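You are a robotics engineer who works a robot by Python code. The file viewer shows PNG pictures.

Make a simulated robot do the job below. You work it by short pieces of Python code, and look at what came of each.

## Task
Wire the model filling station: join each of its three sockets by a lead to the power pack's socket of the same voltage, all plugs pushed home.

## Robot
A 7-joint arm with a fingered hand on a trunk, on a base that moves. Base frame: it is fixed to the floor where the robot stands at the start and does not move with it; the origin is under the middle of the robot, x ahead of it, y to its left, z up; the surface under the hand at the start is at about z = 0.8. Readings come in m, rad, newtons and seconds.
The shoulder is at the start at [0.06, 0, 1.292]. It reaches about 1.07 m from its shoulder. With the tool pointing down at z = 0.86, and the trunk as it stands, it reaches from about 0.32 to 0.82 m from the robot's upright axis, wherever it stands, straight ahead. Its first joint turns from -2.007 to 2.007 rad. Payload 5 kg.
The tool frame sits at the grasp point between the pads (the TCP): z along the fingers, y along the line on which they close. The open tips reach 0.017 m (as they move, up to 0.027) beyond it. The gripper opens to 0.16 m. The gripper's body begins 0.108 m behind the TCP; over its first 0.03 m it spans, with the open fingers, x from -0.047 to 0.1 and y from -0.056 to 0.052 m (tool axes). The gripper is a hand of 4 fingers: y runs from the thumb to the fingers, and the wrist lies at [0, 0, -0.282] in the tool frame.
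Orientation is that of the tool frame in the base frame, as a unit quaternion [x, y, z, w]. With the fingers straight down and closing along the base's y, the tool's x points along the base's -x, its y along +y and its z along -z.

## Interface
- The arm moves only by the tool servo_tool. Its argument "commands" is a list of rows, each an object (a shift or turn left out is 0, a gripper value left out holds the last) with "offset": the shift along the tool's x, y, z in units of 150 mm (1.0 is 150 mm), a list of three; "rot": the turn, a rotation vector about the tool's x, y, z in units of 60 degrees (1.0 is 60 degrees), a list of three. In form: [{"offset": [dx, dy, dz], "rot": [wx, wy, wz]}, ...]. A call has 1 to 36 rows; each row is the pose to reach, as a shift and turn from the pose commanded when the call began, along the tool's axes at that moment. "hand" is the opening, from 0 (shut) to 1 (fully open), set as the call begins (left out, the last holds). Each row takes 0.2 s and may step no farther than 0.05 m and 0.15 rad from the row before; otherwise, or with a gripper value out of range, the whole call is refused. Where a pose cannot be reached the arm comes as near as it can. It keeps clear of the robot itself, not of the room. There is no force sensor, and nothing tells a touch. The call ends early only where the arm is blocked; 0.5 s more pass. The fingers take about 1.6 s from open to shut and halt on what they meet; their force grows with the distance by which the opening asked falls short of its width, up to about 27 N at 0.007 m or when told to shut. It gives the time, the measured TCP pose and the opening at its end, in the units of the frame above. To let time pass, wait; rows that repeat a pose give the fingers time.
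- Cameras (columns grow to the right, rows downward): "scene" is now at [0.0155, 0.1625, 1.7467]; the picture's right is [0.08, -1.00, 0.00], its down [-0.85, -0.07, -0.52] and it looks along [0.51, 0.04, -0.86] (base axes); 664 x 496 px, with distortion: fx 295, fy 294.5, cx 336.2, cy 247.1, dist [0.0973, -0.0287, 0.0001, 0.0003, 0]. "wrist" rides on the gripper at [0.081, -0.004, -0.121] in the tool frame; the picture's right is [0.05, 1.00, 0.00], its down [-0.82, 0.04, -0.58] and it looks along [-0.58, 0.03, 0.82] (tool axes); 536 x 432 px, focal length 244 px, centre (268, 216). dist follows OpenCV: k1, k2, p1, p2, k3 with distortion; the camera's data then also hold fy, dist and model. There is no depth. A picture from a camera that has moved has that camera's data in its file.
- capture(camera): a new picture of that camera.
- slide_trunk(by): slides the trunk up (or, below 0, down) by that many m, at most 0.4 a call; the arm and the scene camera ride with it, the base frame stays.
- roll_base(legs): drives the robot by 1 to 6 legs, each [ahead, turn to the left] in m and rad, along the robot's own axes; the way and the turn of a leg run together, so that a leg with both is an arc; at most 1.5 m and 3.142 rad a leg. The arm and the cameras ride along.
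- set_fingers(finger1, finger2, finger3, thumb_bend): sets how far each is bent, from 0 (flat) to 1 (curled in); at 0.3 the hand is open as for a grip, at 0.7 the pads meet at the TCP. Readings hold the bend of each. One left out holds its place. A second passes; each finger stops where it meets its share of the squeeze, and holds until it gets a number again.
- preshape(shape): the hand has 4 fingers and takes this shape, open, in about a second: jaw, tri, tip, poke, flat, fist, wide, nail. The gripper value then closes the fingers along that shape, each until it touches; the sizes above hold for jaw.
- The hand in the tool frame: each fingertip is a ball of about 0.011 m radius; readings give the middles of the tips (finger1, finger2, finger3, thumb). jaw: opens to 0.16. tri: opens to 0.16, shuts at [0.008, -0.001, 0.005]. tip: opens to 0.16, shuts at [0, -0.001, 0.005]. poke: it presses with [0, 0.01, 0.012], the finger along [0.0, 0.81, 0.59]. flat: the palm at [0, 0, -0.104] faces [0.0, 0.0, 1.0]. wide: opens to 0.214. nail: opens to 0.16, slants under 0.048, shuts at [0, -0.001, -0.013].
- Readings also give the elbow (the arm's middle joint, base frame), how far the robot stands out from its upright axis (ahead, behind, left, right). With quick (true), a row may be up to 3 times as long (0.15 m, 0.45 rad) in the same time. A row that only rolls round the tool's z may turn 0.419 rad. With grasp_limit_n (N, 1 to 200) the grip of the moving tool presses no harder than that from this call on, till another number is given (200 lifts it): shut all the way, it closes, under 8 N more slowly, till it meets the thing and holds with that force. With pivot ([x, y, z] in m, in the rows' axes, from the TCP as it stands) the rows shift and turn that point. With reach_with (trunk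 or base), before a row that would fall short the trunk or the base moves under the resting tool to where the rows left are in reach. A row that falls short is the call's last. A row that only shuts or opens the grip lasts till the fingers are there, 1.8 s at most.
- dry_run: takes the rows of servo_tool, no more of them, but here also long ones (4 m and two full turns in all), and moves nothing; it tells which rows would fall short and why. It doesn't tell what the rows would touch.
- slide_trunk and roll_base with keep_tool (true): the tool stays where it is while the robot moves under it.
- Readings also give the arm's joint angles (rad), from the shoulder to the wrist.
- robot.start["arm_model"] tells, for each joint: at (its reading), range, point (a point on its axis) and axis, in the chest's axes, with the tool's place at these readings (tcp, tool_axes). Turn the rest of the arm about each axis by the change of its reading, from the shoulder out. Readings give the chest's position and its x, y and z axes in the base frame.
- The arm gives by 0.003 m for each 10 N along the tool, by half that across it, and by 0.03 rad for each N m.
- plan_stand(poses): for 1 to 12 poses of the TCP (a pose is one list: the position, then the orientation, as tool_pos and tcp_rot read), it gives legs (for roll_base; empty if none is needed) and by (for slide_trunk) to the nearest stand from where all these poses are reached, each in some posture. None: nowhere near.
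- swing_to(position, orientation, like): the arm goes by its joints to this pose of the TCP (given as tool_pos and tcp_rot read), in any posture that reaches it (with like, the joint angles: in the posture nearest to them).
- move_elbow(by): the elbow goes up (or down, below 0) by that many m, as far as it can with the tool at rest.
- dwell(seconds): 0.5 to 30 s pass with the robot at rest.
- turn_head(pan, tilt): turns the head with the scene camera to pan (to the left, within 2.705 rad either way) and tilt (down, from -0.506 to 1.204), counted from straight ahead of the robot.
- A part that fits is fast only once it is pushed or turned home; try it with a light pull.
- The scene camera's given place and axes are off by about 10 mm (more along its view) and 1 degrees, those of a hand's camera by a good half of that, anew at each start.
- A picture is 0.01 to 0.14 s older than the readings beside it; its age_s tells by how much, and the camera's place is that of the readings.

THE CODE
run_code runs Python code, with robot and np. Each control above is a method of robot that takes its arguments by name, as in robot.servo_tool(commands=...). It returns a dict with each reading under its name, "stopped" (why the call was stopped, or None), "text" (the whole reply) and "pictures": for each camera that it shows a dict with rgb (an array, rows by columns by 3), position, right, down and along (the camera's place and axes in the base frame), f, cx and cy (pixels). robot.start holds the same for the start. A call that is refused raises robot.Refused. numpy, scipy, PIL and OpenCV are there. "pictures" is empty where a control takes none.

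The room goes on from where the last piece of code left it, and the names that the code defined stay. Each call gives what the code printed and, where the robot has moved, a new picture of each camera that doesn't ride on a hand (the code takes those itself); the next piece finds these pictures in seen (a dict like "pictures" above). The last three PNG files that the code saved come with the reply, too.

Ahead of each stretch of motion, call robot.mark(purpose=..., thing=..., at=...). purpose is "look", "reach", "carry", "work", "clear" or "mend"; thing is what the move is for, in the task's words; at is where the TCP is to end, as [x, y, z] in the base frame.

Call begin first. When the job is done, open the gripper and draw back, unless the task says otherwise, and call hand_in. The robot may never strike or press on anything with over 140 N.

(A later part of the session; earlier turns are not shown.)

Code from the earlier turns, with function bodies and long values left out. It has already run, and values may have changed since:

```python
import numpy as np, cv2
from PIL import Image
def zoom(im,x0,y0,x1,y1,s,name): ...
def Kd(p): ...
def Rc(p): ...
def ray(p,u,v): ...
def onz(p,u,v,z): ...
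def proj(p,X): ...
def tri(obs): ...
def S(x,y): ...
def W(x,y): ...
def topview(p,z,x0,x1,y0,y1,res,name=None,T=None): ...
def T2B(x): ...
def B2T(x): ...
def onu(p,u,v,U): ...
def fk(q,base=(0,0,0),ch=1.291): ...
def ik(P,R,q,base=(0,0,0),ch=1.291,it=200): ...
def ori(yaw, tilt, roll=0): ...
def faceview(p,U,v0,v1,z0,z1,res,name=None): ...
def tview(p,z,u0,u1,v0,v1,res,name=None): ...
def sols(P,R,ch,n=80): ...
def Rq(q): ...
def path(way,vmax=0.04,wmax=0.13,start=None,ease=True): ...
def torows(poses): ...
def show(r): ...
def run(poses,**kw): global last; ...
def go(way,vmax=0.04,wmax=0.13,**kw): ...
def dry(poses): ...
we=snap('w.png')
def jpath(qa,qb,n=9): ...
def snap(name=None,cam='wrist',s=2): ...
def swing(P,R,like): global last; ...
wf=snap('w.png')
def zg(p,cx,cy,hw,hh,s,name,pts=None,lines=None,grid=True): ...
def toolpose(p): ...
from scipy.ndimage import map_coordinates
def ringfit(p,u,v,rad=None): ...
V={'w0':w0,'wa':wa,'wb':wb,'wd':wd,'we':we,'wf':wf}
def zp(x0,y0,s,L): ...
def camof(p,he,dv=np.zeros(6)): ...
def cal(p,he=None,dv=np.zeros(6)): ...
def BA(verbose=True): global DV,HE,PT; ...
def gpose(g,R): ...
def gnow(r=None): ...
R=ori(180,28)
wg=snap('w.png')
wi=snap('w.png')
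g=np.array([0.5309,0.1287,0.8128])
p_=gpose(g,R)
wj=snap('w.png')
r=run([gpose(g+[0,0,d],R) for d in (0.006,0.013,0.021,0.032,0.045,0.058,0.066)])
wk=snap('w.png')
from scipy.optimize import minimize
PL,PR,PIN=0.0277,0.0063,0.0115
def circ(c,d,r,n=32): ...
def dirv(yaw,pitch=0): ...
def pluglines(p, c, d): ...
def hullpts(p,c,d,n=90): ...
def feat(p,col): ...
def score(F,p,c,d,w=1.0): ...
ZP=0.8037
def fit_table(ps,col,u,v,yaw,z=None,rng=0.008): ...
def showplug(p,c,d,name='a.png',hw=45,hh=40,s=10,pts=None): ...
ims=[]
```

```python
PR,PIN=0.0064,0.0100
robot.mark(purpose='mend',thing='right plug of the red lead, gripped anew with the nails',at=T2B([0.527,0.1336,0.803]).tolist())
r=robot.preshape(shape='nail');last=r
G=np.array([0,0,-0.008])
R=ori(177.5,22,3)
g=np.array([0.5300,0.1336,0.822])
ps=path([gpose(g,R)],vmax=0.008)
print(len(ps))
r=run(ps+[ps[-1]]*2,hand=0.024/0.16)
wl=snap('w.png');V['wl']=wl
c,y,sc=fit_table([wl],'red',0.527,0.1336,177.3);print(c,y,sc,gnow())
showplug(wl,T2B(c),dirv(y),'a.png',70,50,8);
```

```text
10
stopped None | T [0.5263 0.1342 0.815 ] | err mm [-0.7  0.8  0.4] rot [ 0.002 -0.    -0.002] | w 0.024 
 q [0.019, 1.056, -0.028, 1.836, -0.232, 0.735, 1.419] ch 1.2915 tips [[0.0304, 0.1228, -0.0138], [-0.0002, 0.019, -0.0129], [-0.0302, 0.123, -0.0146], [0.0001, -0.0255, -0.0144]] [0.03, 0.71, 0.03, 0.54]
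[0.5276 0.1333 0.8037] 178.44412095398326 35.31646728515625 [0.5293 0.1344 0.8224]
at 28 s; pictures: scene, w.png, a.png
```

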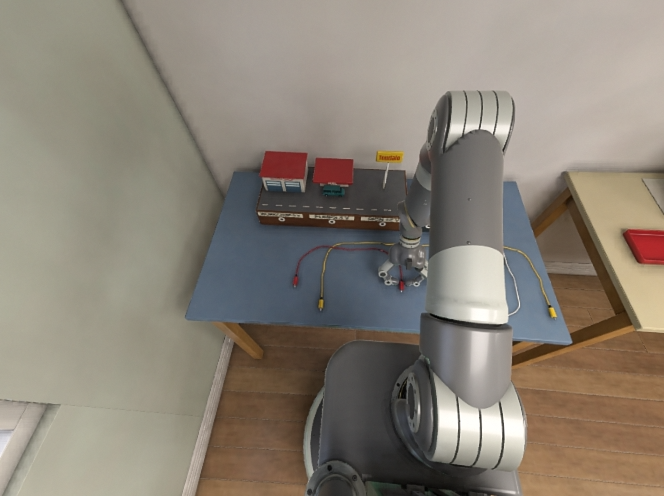

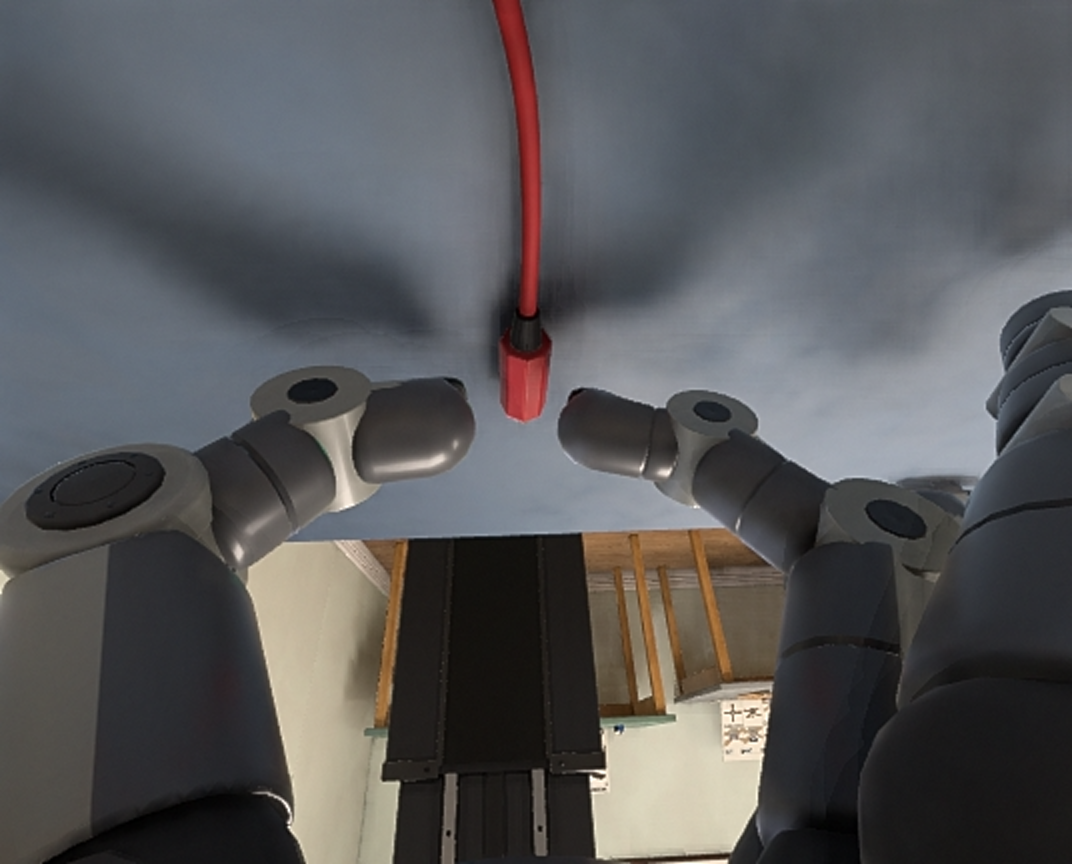

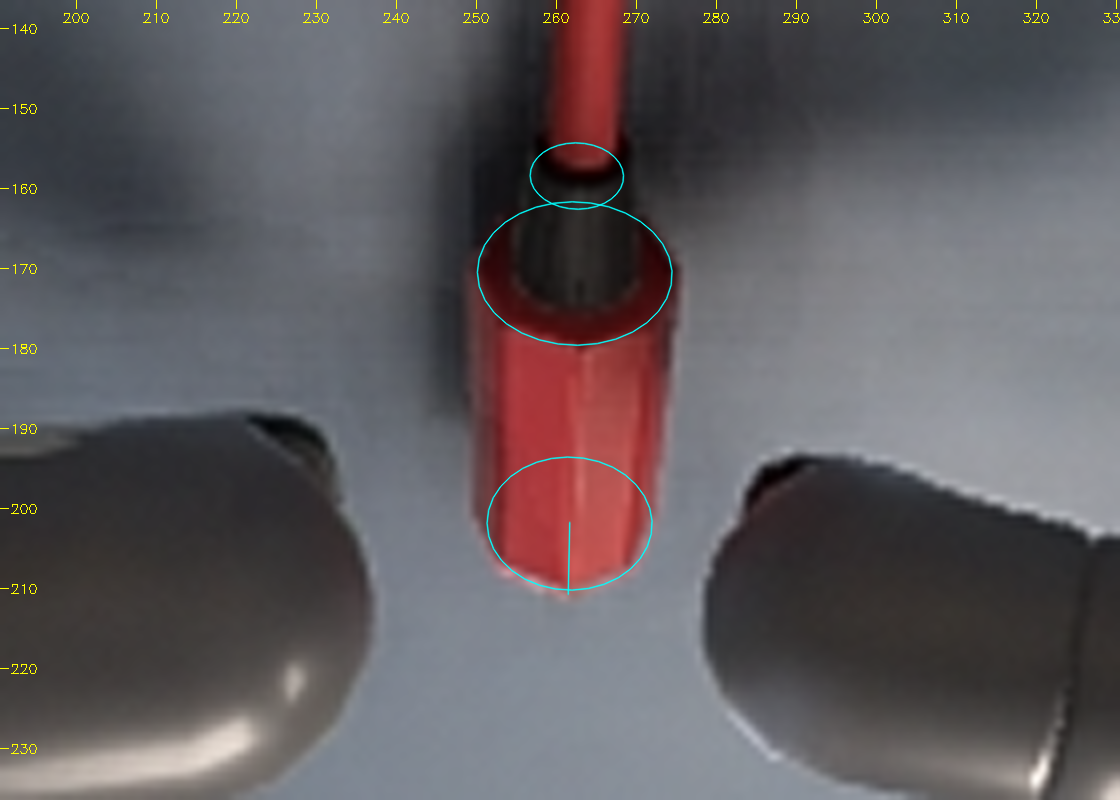

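```python
PR=0.0067
g=np.array([0.5305,0.1315,0.8085])
r=run([gpose(g+[0,0,0.006],R),gpose(g+[0,0,0.002],R),gpose(g,R)])
wm=snap('w.png');V['wm']=wm
def gpic(p):
    P_,R_=toolpose(p);return B2T(P_+R_@G)
c,y,sc=fit_table([wm],'red',0.527,0.1336,177.3);print(c,y,sc,gnow(),gpic(wm),r['chest axes'])
showplug(wm,T2B(c),dirv(y),'a.png',70,50,8);
```

```text
stopped None | T [0.5277 0.1311 0.8021] | err mm [ 0.2 -0.1  1. ] rot [ 0.001 -0.004  0.001] | w 0.0237 
 q [0.021, 1.089, -0.031, 1.813, -0.229, 0.723, 1.421] ch 1.2915 tips [[0.0297, 0.1232, -0.014], [0.0006, 0.0216, -0.0125], [-0.0304, 0.1249, -0.015], [-0.0003, -0.0245, -0.0139]] [0.02, 0.7, 0.02, 0.54]
[0.5249 0.1333 0.8037] 177.66467743154033 36.85858917236328 [0.5307 0.1314 0.8095] [0.5312 0.1318 0.8095] [[0.9602, 0.2794, 0.0001], [-0.2794, 0.9602, -0.0001], [-0.0001, 0.0001, 1.0]]
at 29 s; pictures: scene, w.png, a.png
```

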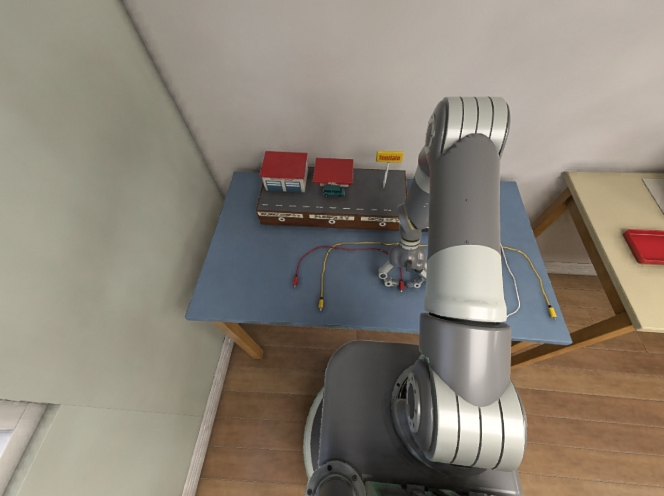

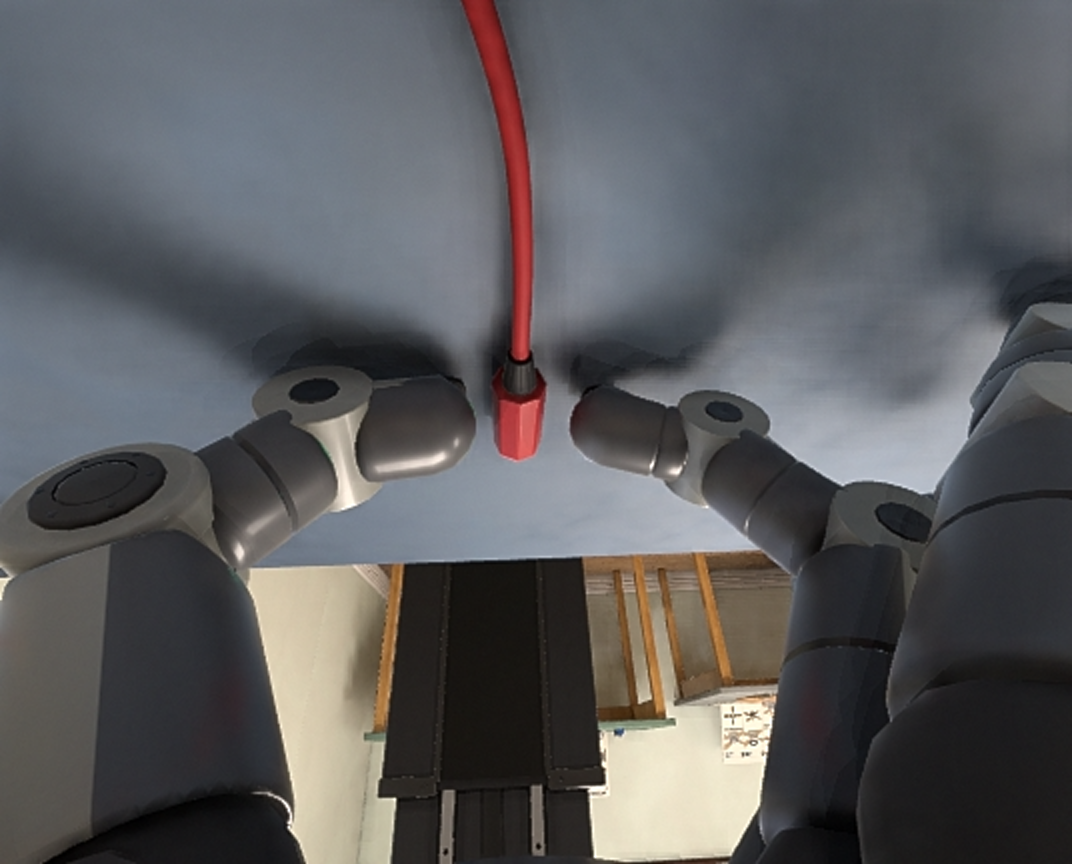

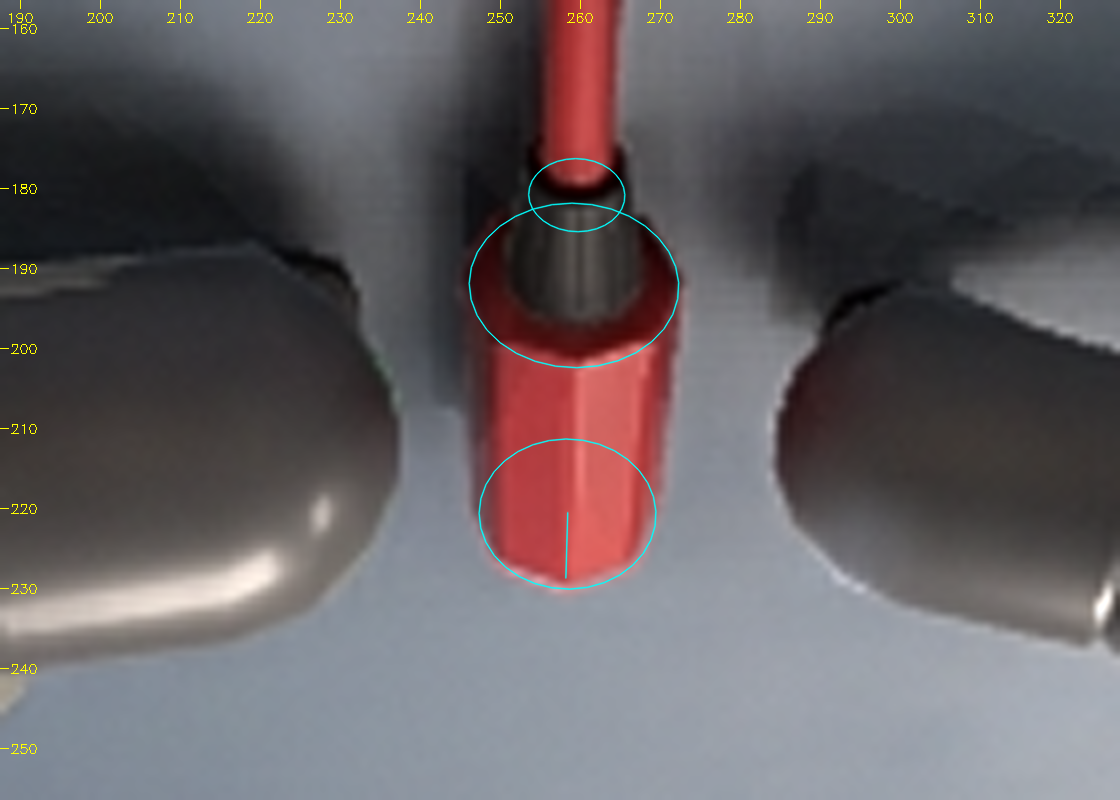

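```python
g=np.array([0.5305,0.1315,0.8078])
r=run([gpose(g,R)]*5,hand=0.0,grasp_limit_n=5)
wn=snap('w.png');V['wn']=wn
print(gnow(),gpic(wn),r['chest axes'])
showplug(wn,T2B(c),dirv(y),'a.png',70,50,8);
```

```text
stopped None | T [0.5291 0.1297 0.8018] | err mm [ 1.6 -1.5  1.4] rot [-0.014 -0.008 -0.001] | w 0.0061 
 q [0.007, 1.087, -0.042, 1.815, -0.23, 0.717, 1.435] ch 1.2915 tips [[0.0296, 0.1193, -0.0096], [-0.0003, 0.0125, -0.0125], [-0.0298, 0.1062, -0.0009], [0.0006, -0.0177, -0.0142]] [0.06, 0.74, 0.16, 0.58]
[0.5321 0.1301 0.8092] [0.532  0.1298 0.8094] [[0.9602, 0.2793, 0.0002], [-0.2793, 0.9602, 0.0], [-0.0002, 0.0, 1.0]]
at 31 s; pictures: scene, w.png, a.png
```

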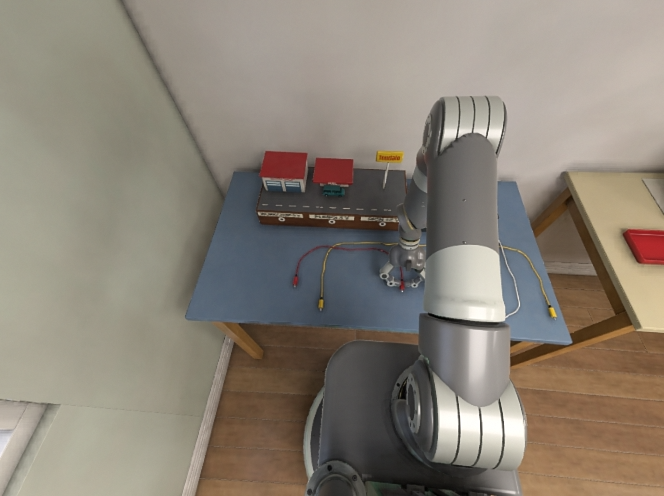

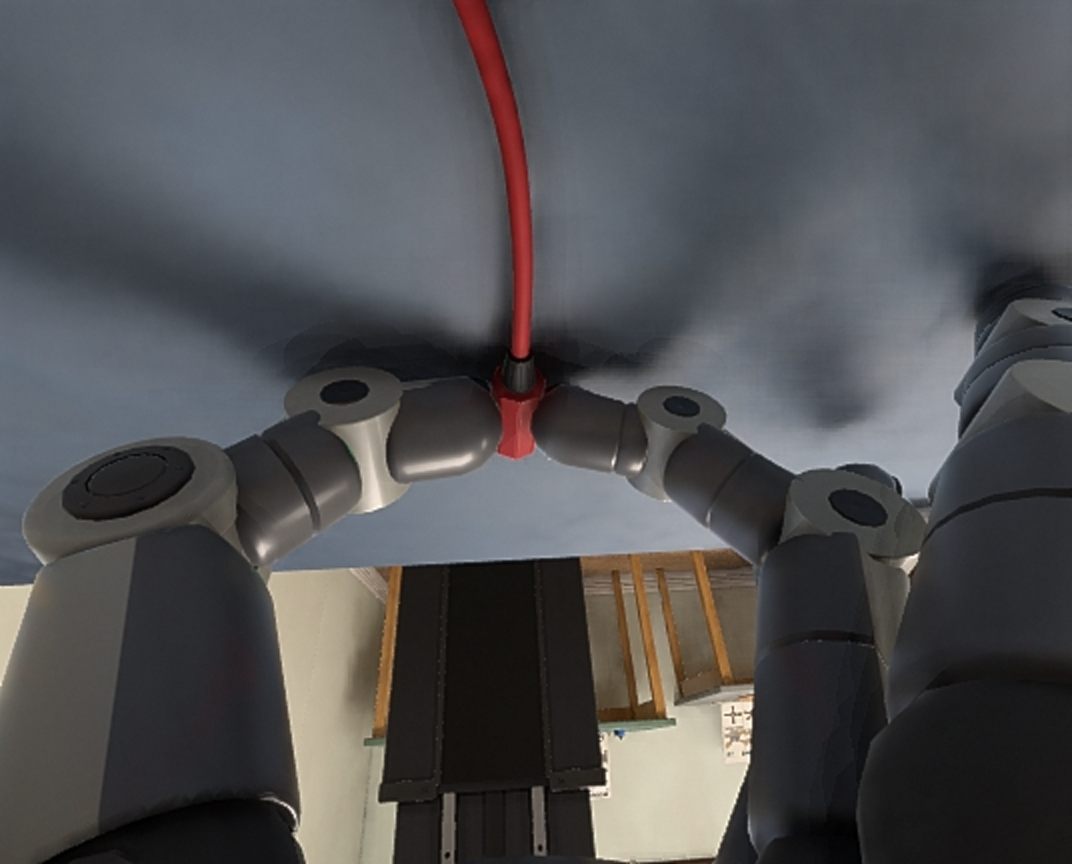

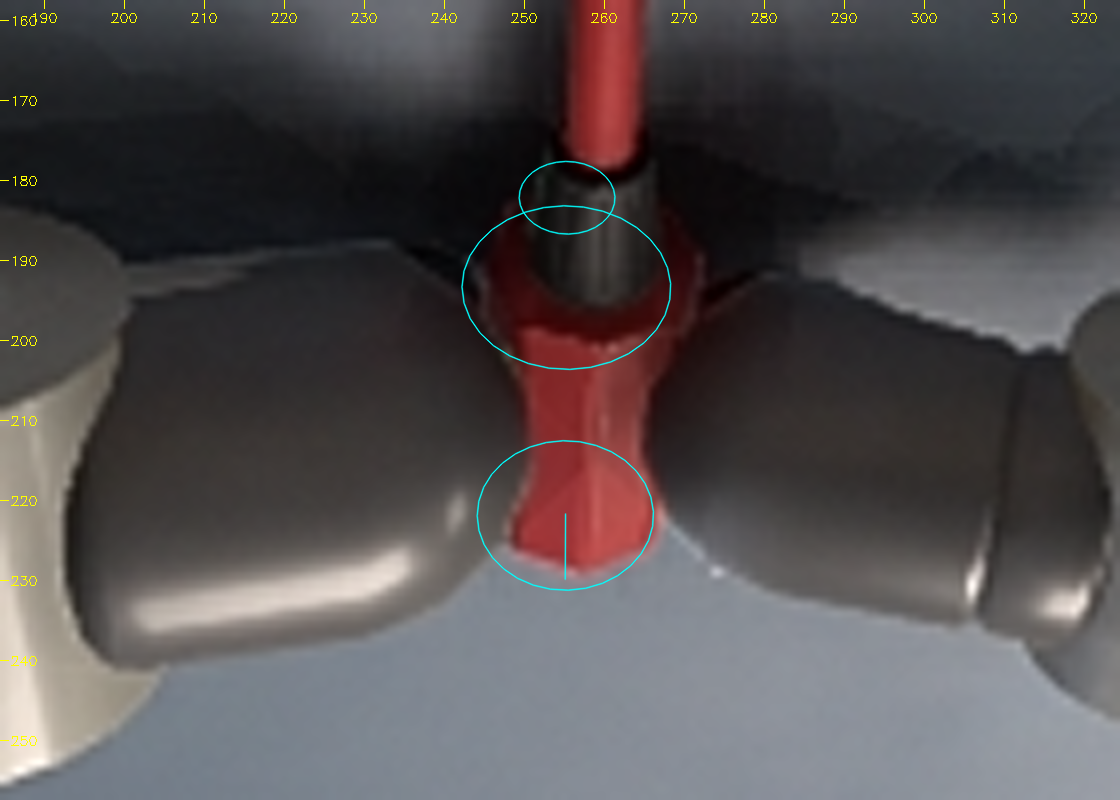

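```python
robot.mark(purpose='carry',thing='right plug of the red lead, to the 3 V socket of the power pack',at=T2B([0.738,0.026,0.845]).tolist())
r=run([gpose(g+[0,0,d],R) for d in (0.005,0.012,0.020,0.028)])
wo=snap('w.png');V['wo']=wo
zg(wo,258,205,70,50,8,'a.png');
```

```text
stopped None | T [0.5275 0.1315 0.8304] | err mm [-0.   0.3  2. ] rot [ 0.003 -0.004 -0.002] | w 0.0001 
 q [0.017, 1.021, -0.035, 1.855, -0.23, 0.752, 1.405] ch 1.2906 tips [[0.0296, 0.1193, -0.0096], [0.0004, 0.0081, -0.0129], [-0.0307, 0.1221, -0.0131], [-0.0004, -0.0144, -0.0134]] [0.05, 0.75, 0.04, 0.85]
at 33 s; pictures: scene, w.png, a.png
```

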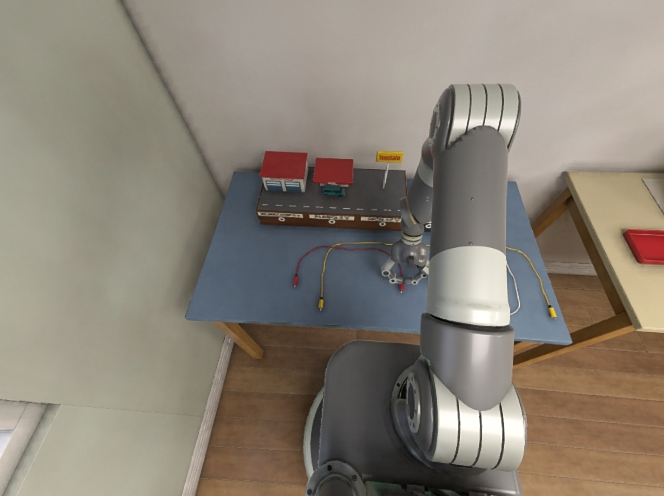

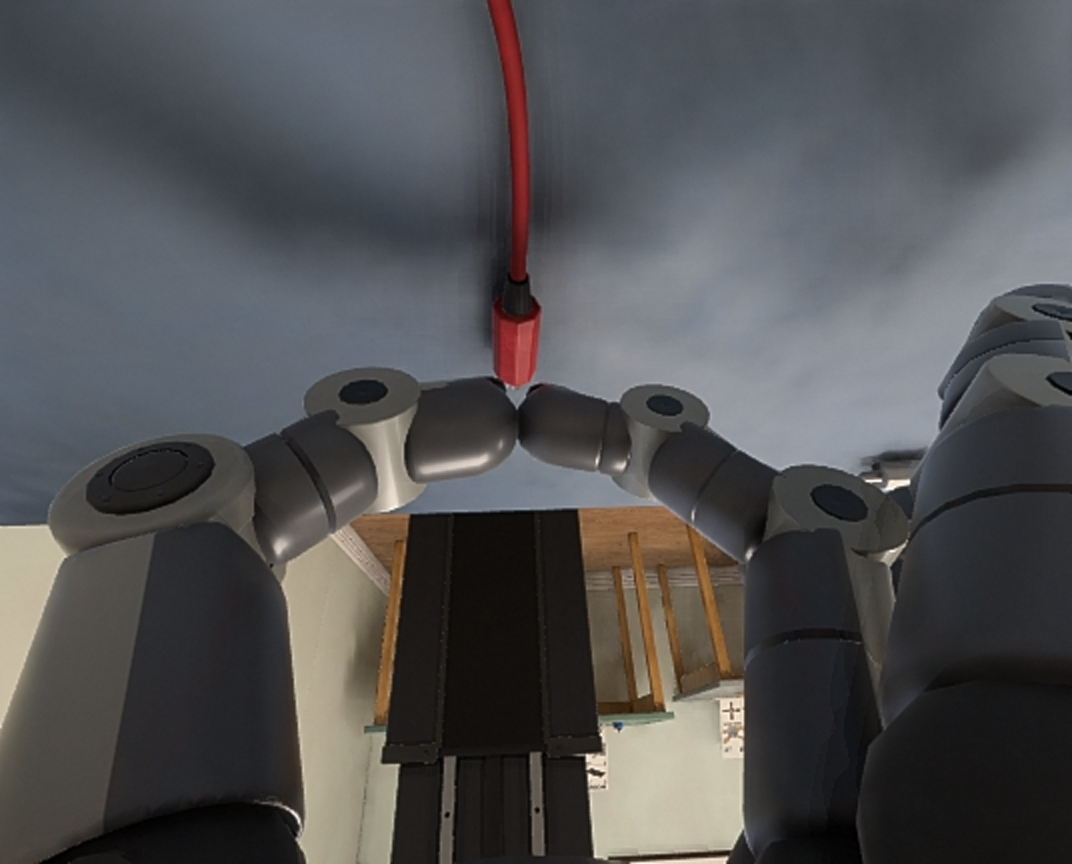

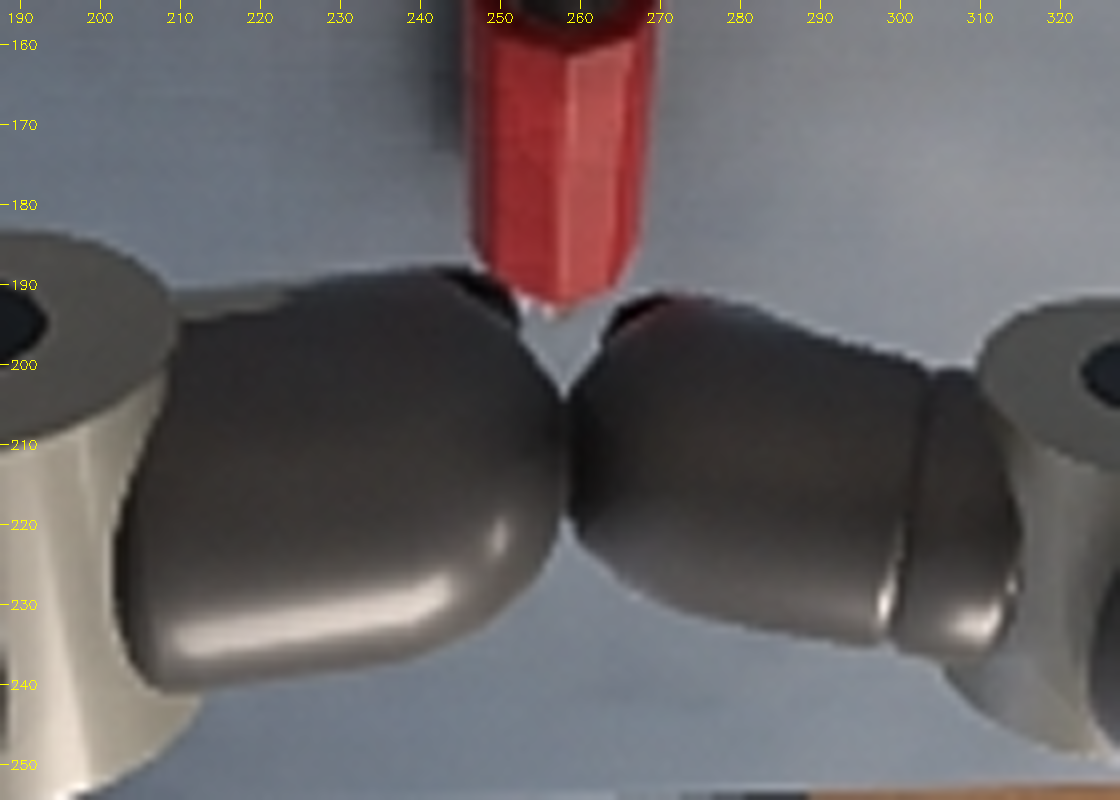

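```python
c,y,sc=fit_table([wo],'red',0.527,0.1336,177.3);print(c,y,sc)
robot.mark(purpose='mend',thing='right plug of the red lead, gripped anew and lower',at=T2B([0.527,c[1],0.799]).tolist())
R=ori(y,20,2.5)
g=np.array([0.5305,c[1]-0.0015,0.805])
r=run([gpose(g+[0,0,d],R) for d in (0.030,0.026,0.020,0.013,0.007,0.003,0)],hand=0.023/0.16,grasp_limit_n=200)
wp=snap('w.png');V['wp']=wp
c,y,sc=fit_table([wp],'red',0.527,c[1],y);print(c,y,sc,gnow(),gpic(wp),r['chest axes'])
showplug(wp,T2B(c),dirv(y),'a.png',70,50,8);
```

```text
[0.5251 0.1346 0.8037] 177.577316424772 35.53450393676758
stopped None | T [0.5276 0.1329 0.8002] | err mm [-0.1  0.   2.7] rot [-0.     0.003 -0.002] | w 0.0223 
 q [0.019, 1.079, -0.033, 1.84, -0.201, 0.665, 1.426] ch 1.2912 tips [[0.0309, 0.1245, -0.0147], [0.0004, 0.022, -0.0119], [-0.0295, 0.1249, -0.0147], [0.0004, -0.0232, -0.0153]] [0.01, 0.7, 0.02, 0.54]
[0.5245 0.1336 0.8037] 176.72817874014584 34.90714645385742 [0.5304 0.1331 0.8077] [0.5309 0.1338 0.8076] [[0.9602, 0.2795, 0.0005], [-0.2795, 0.9602, -0.0002], [-0.0005, 0.0001, 1.0]]
at 34 s; pictures: scene, w.png, a.png
```

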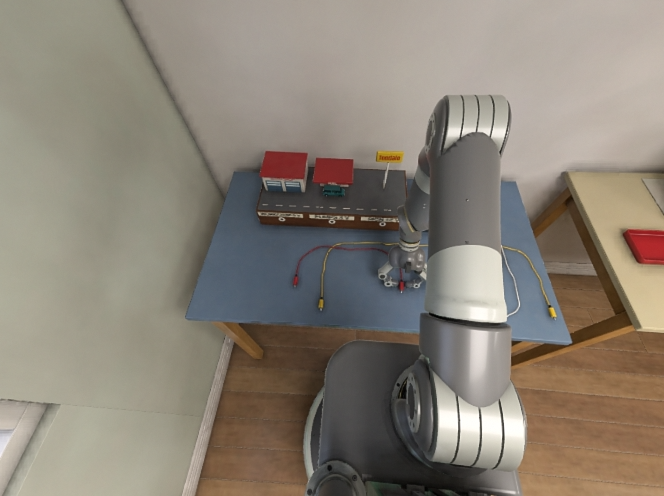

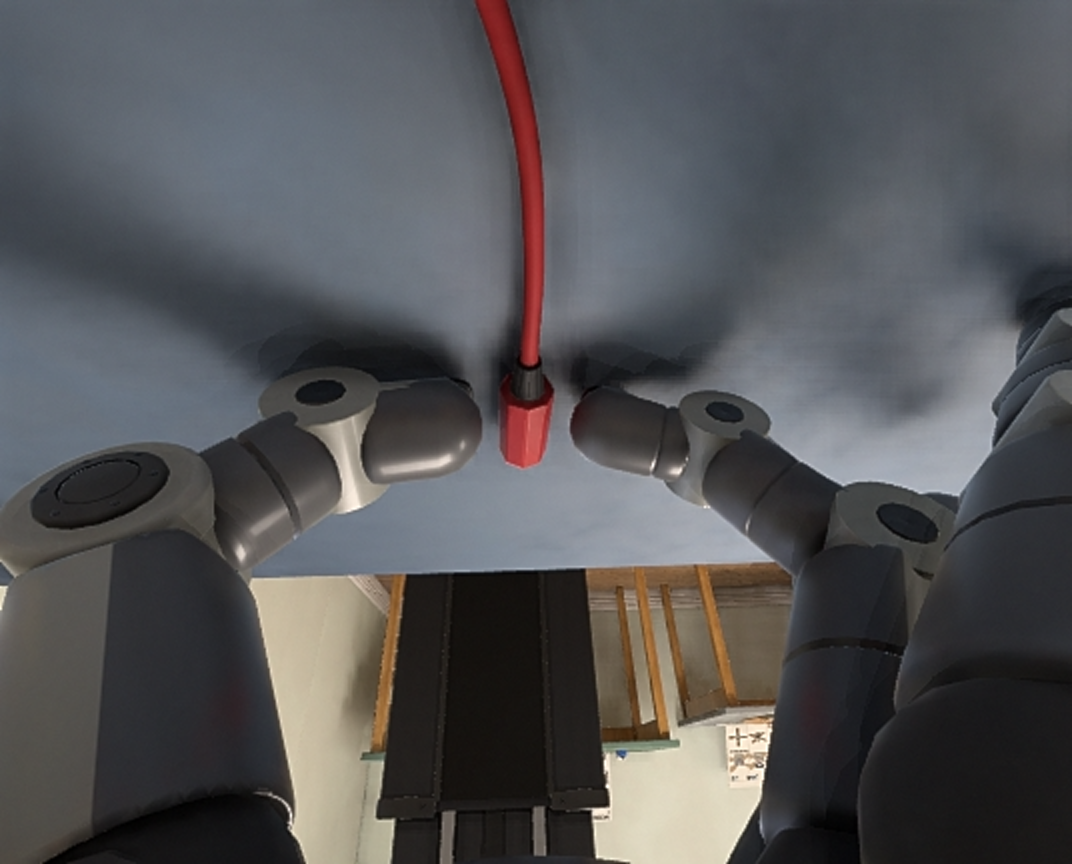

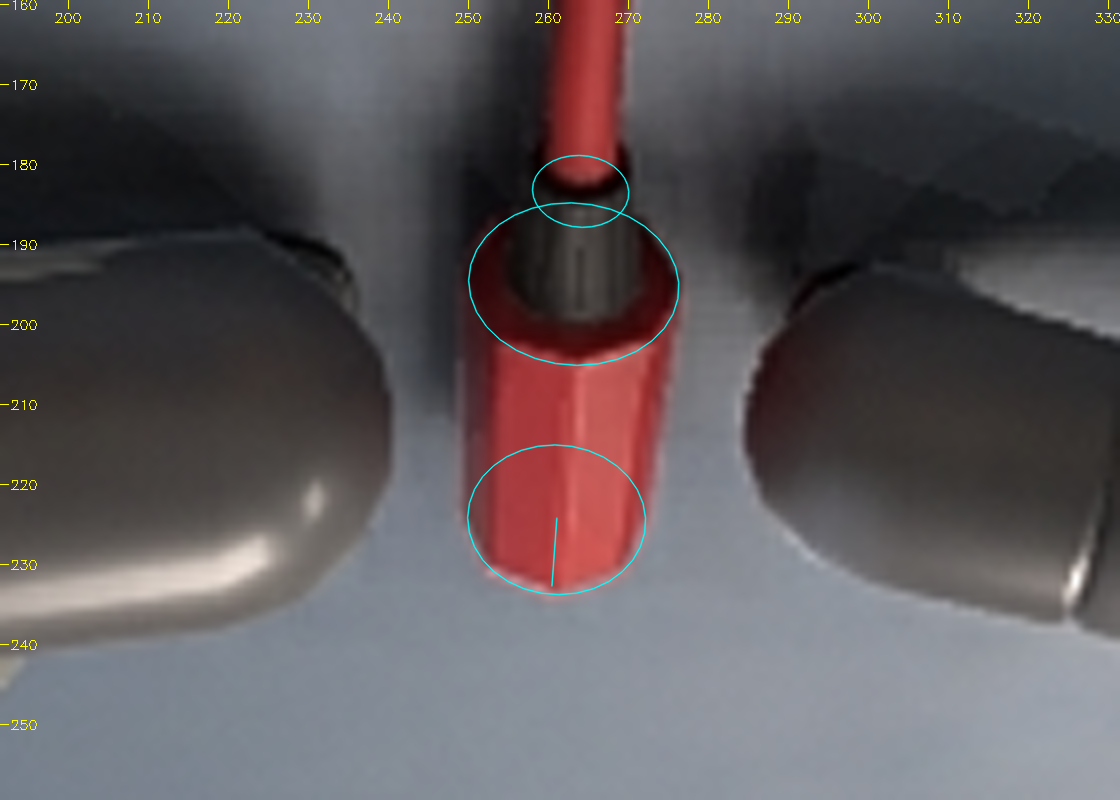

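```python
g=g+[0,0,0.0004]
r=run([gpose(g,R)]*5,hand=0.0,grasp_limit_n=10)
wq=snap('w.png');V['wq']=wq
print(gnow(),gpic(wq),r['chest axes'])
zg(wq,258,205,70,50,8,'a.png');
```

```text
stopped None | T [0.5294 0.1315 0.7995] | err mm [ 1.6 -1.4  1.6] rot [-0.015 -0.005 -0.005] | w 0.0083 
 q [0.005, 1.077, -0.042, 1.843, -0.202, 0.658, 1.44] ch 1.291 tips [[0.0303, 0.12, -0.0116], [0.0002, 0.0121, -0.0123], [-0.0303, 0.106, -0.0009], [-0.0006, -0.0177, -0.0143]] [0.05, 0.74, 0.17, 0.58]
[0.5321 0.1319 0.807 ] [0.5309 0.1331 0.8073] [[0.9602, 0.2793, 0.0003], [-0.2793, 0.9602, -0.0001], [-0.0004, 0.0, 1.0]]
at 36 s; pictures: scene, w.png, a.png
```

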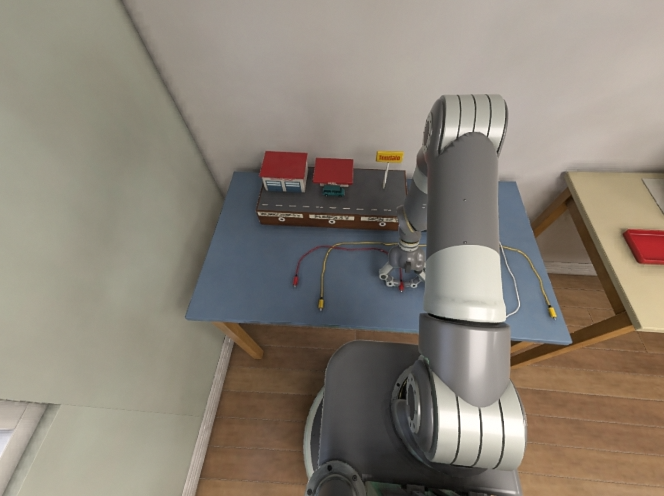

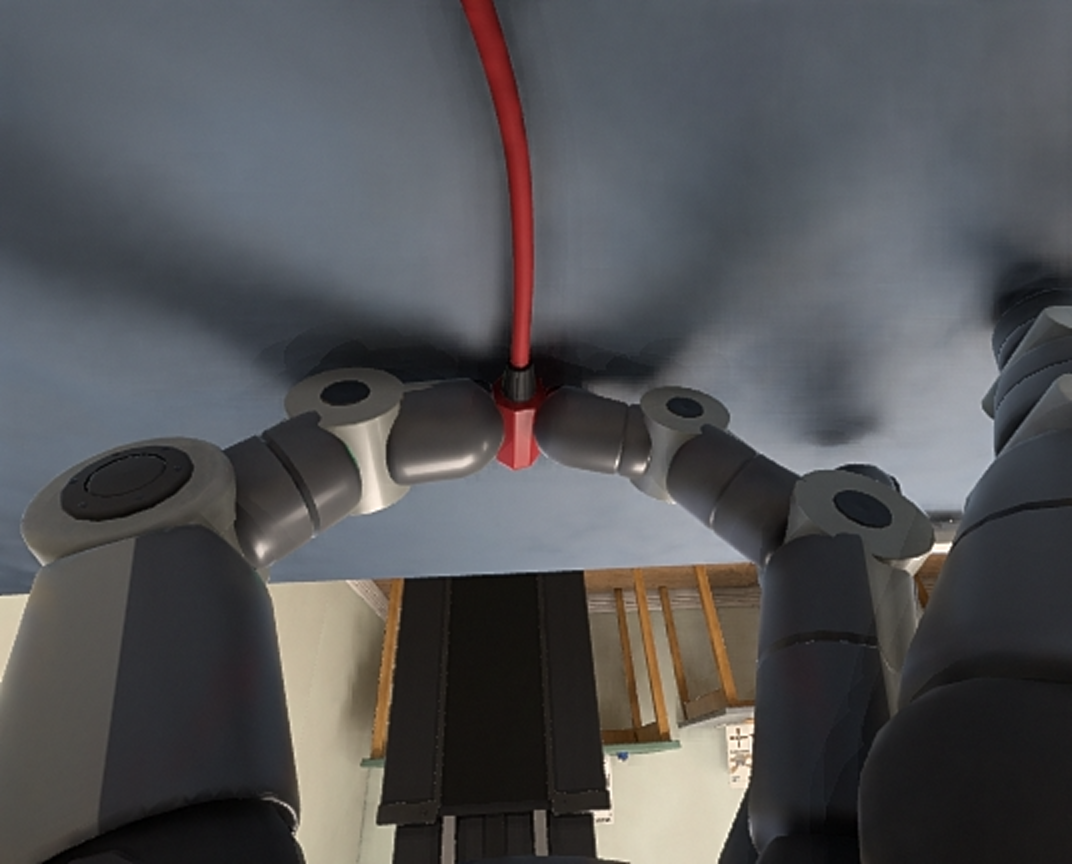

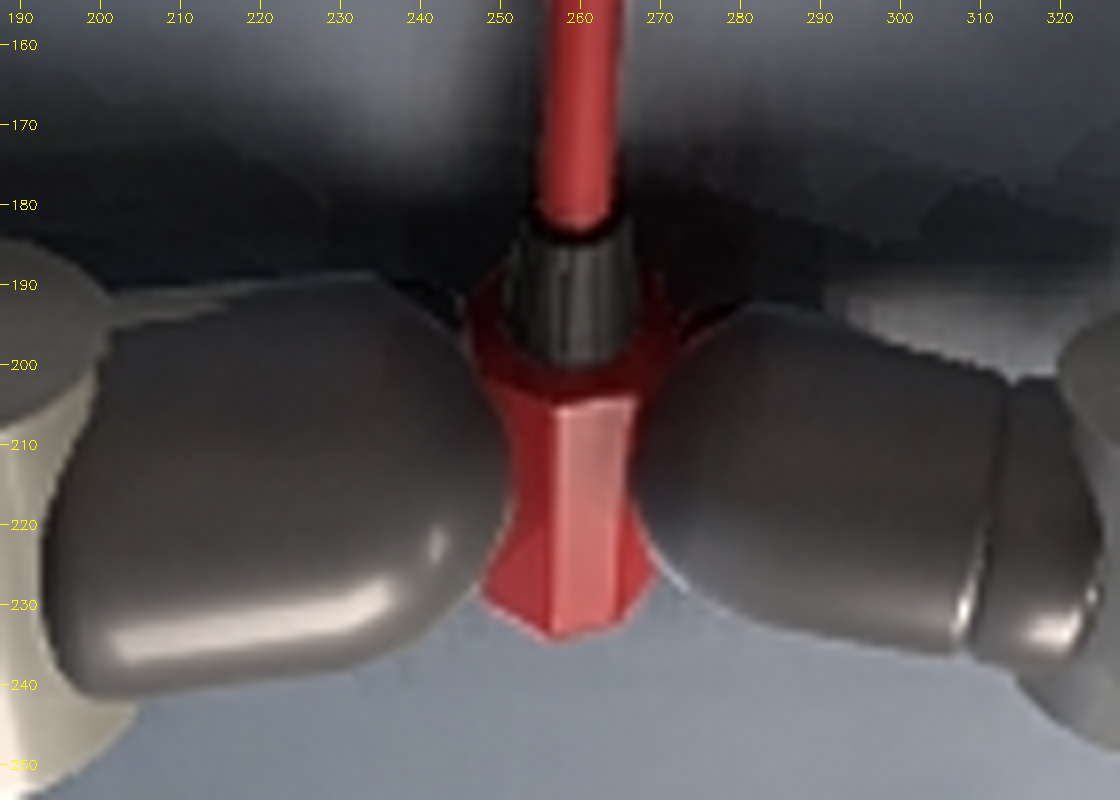

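```python
robot.mark(purpose='carry',thing='right plug of the red lead, to the 3 V socket of the power pack',at=T2B([0.738,0.026,0.845]).tolist())
r=run([gpose(g+[0,0,d],R) for d in (0.003,0.007,0.012,0.018,0.025)])
wr=snap('w.png');V['wr']=wr
zg(wr,258,205,70,50,8,'a.png');
```

```text
stopped None | T [0.5268 0.1326 0.8239] | err mm [-1.  -0.3  1. ] rot [-0.001  0.001 -0.004] | w 0.006 
 q [0.014, 1.021, -0.038, 1.876, -0.204, 0.691, 1.415] ch 1.2908 tips [[0.0298, 0.101, 0.0009], [0.0, 0.0125, -0.0114], [-0.0298, 0.0998, 0.002], [-0.0002, -0.0168, -0.0136]] [0.22, 0.73, 0.23, 0.58]
at 38 s; pictures: scene, w.png, a.png
```

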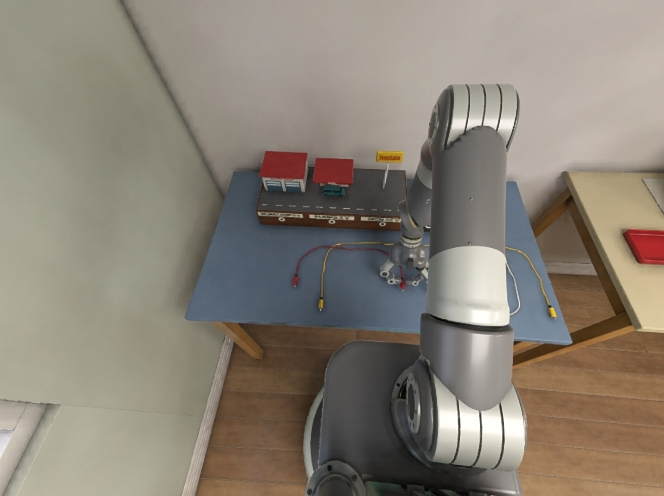

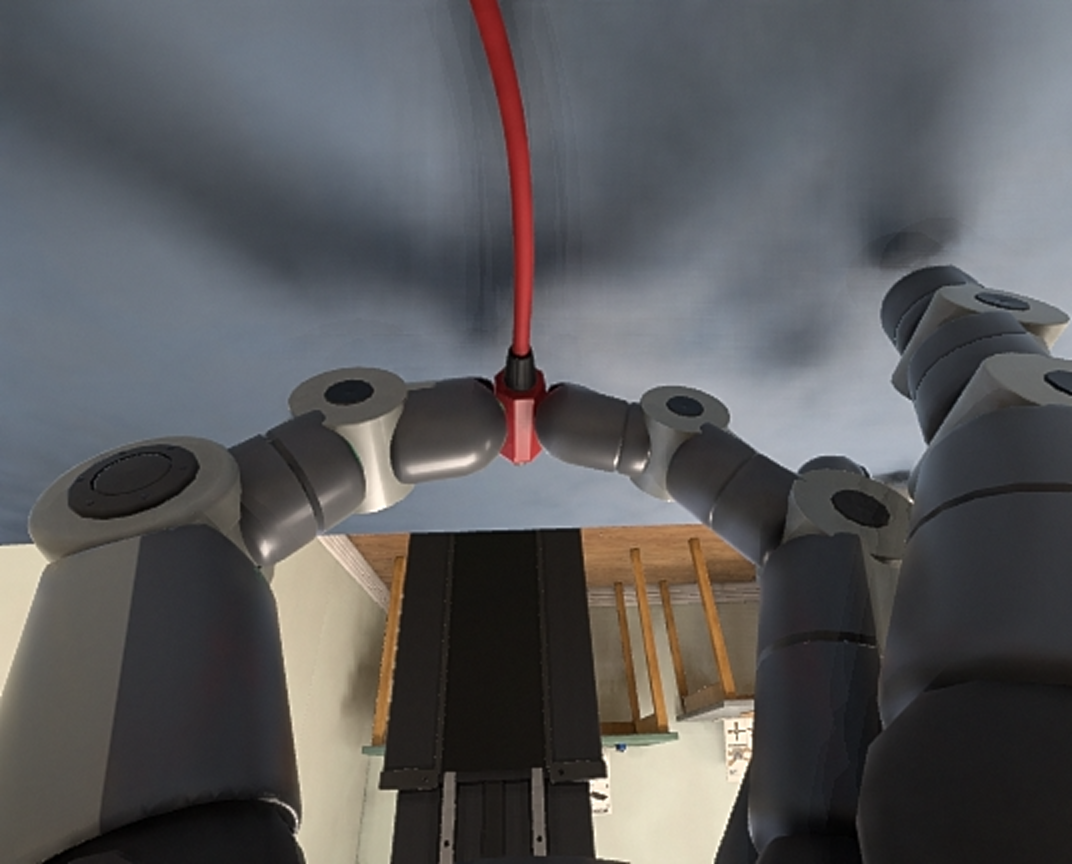

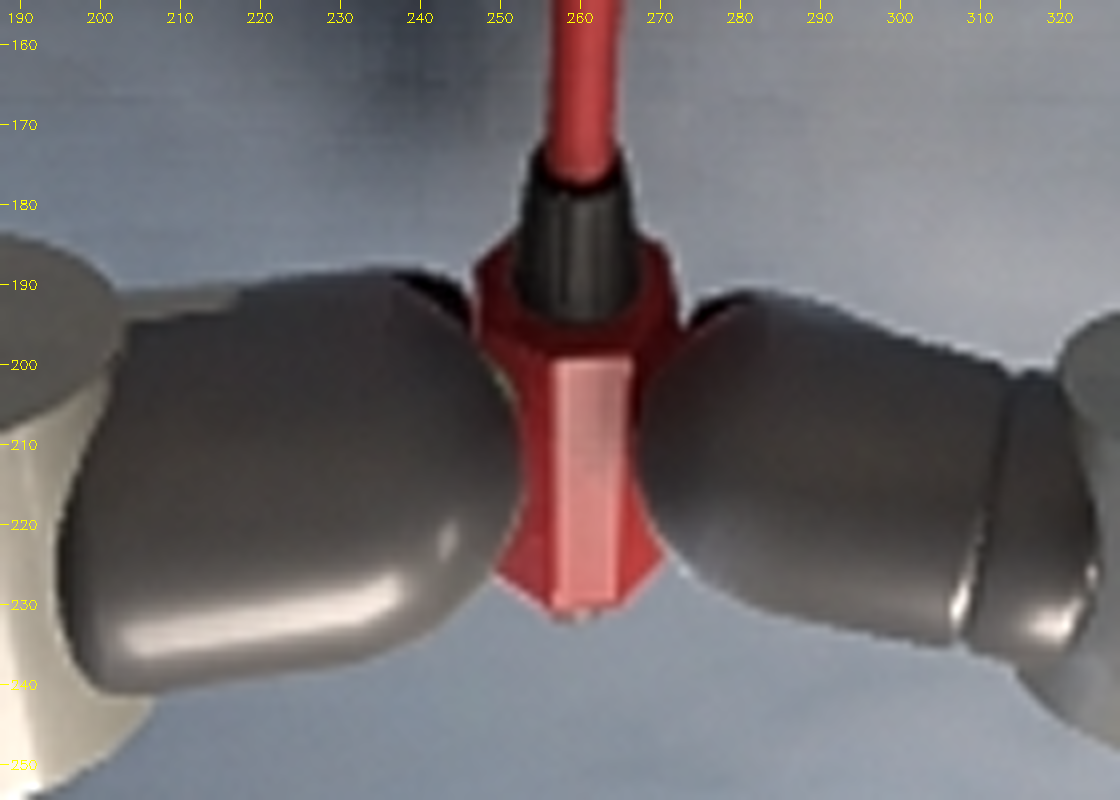

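```python
r=robot.set_fingers(finger1=0.0,finger3=0.0);last=r;show(r);print(r['text'])
ws=snap('w.png');V['ws']=ws
zg(ws,258,205,70,50,8,'a.png');
```

```text
stopped None | T [0.5268 0.1326 0.8236] | err mm [-1.  -0.3  0.7] rot [-0.003  0.002 -0.003] | w 0.1218 
 q [0.014, 1.023, -0.038, 1.874, -0.204, 0.691, 1.415] ch 1.2908 tips [[0.0303, 0.1155, -0.0087], [0.0, 0.0125, -0.0114], [-0.0305, 0.1161, -0.009], [-0.0002, -0.0168, -0.0136]] [0.09, 0.73, 0.1, 0.59]
clock: 38.6
tool_pos: [0.464, 0.2824, 0.8236]
tcp_rot: [0.977, 0.121, -0.17, 0.045]
gripper_width: 0.1218
shape: fingers
bend: [0.09, 0.73, 0.1, 0.59]
fingertips: [[0.0303, 0.1155, -0.0087], [0.0, 0.0125, -0.0114], [-0.0305, 0.1161, -0.009], [-0.0002, -0.0168, -0.0136]]
joint angles: [0.014, 1.023, -0.038, 1.874, -0.204, 0.691, 1.415]
elbow: [0.4239, 0.2985, 1.463]
trunk travel left (down, up): [-0.901, 0.089]
robot x, y, heading: [0.0278, 0.1882, 0.28]
stands out: [0.602, 0.302, 0.345, 0.345]
chest position: [0.0271, 0.1904, 1.2908]
chest axes: [[0.9602, 0.2794, -0.0001], [-0.2794, 0.9602, -0.0001], [0.0001, 0.0001, 1.0]]
head pan, tilt: [0.077, 1.028]
at 39 s; pictures: scene, w.png, a.png
```

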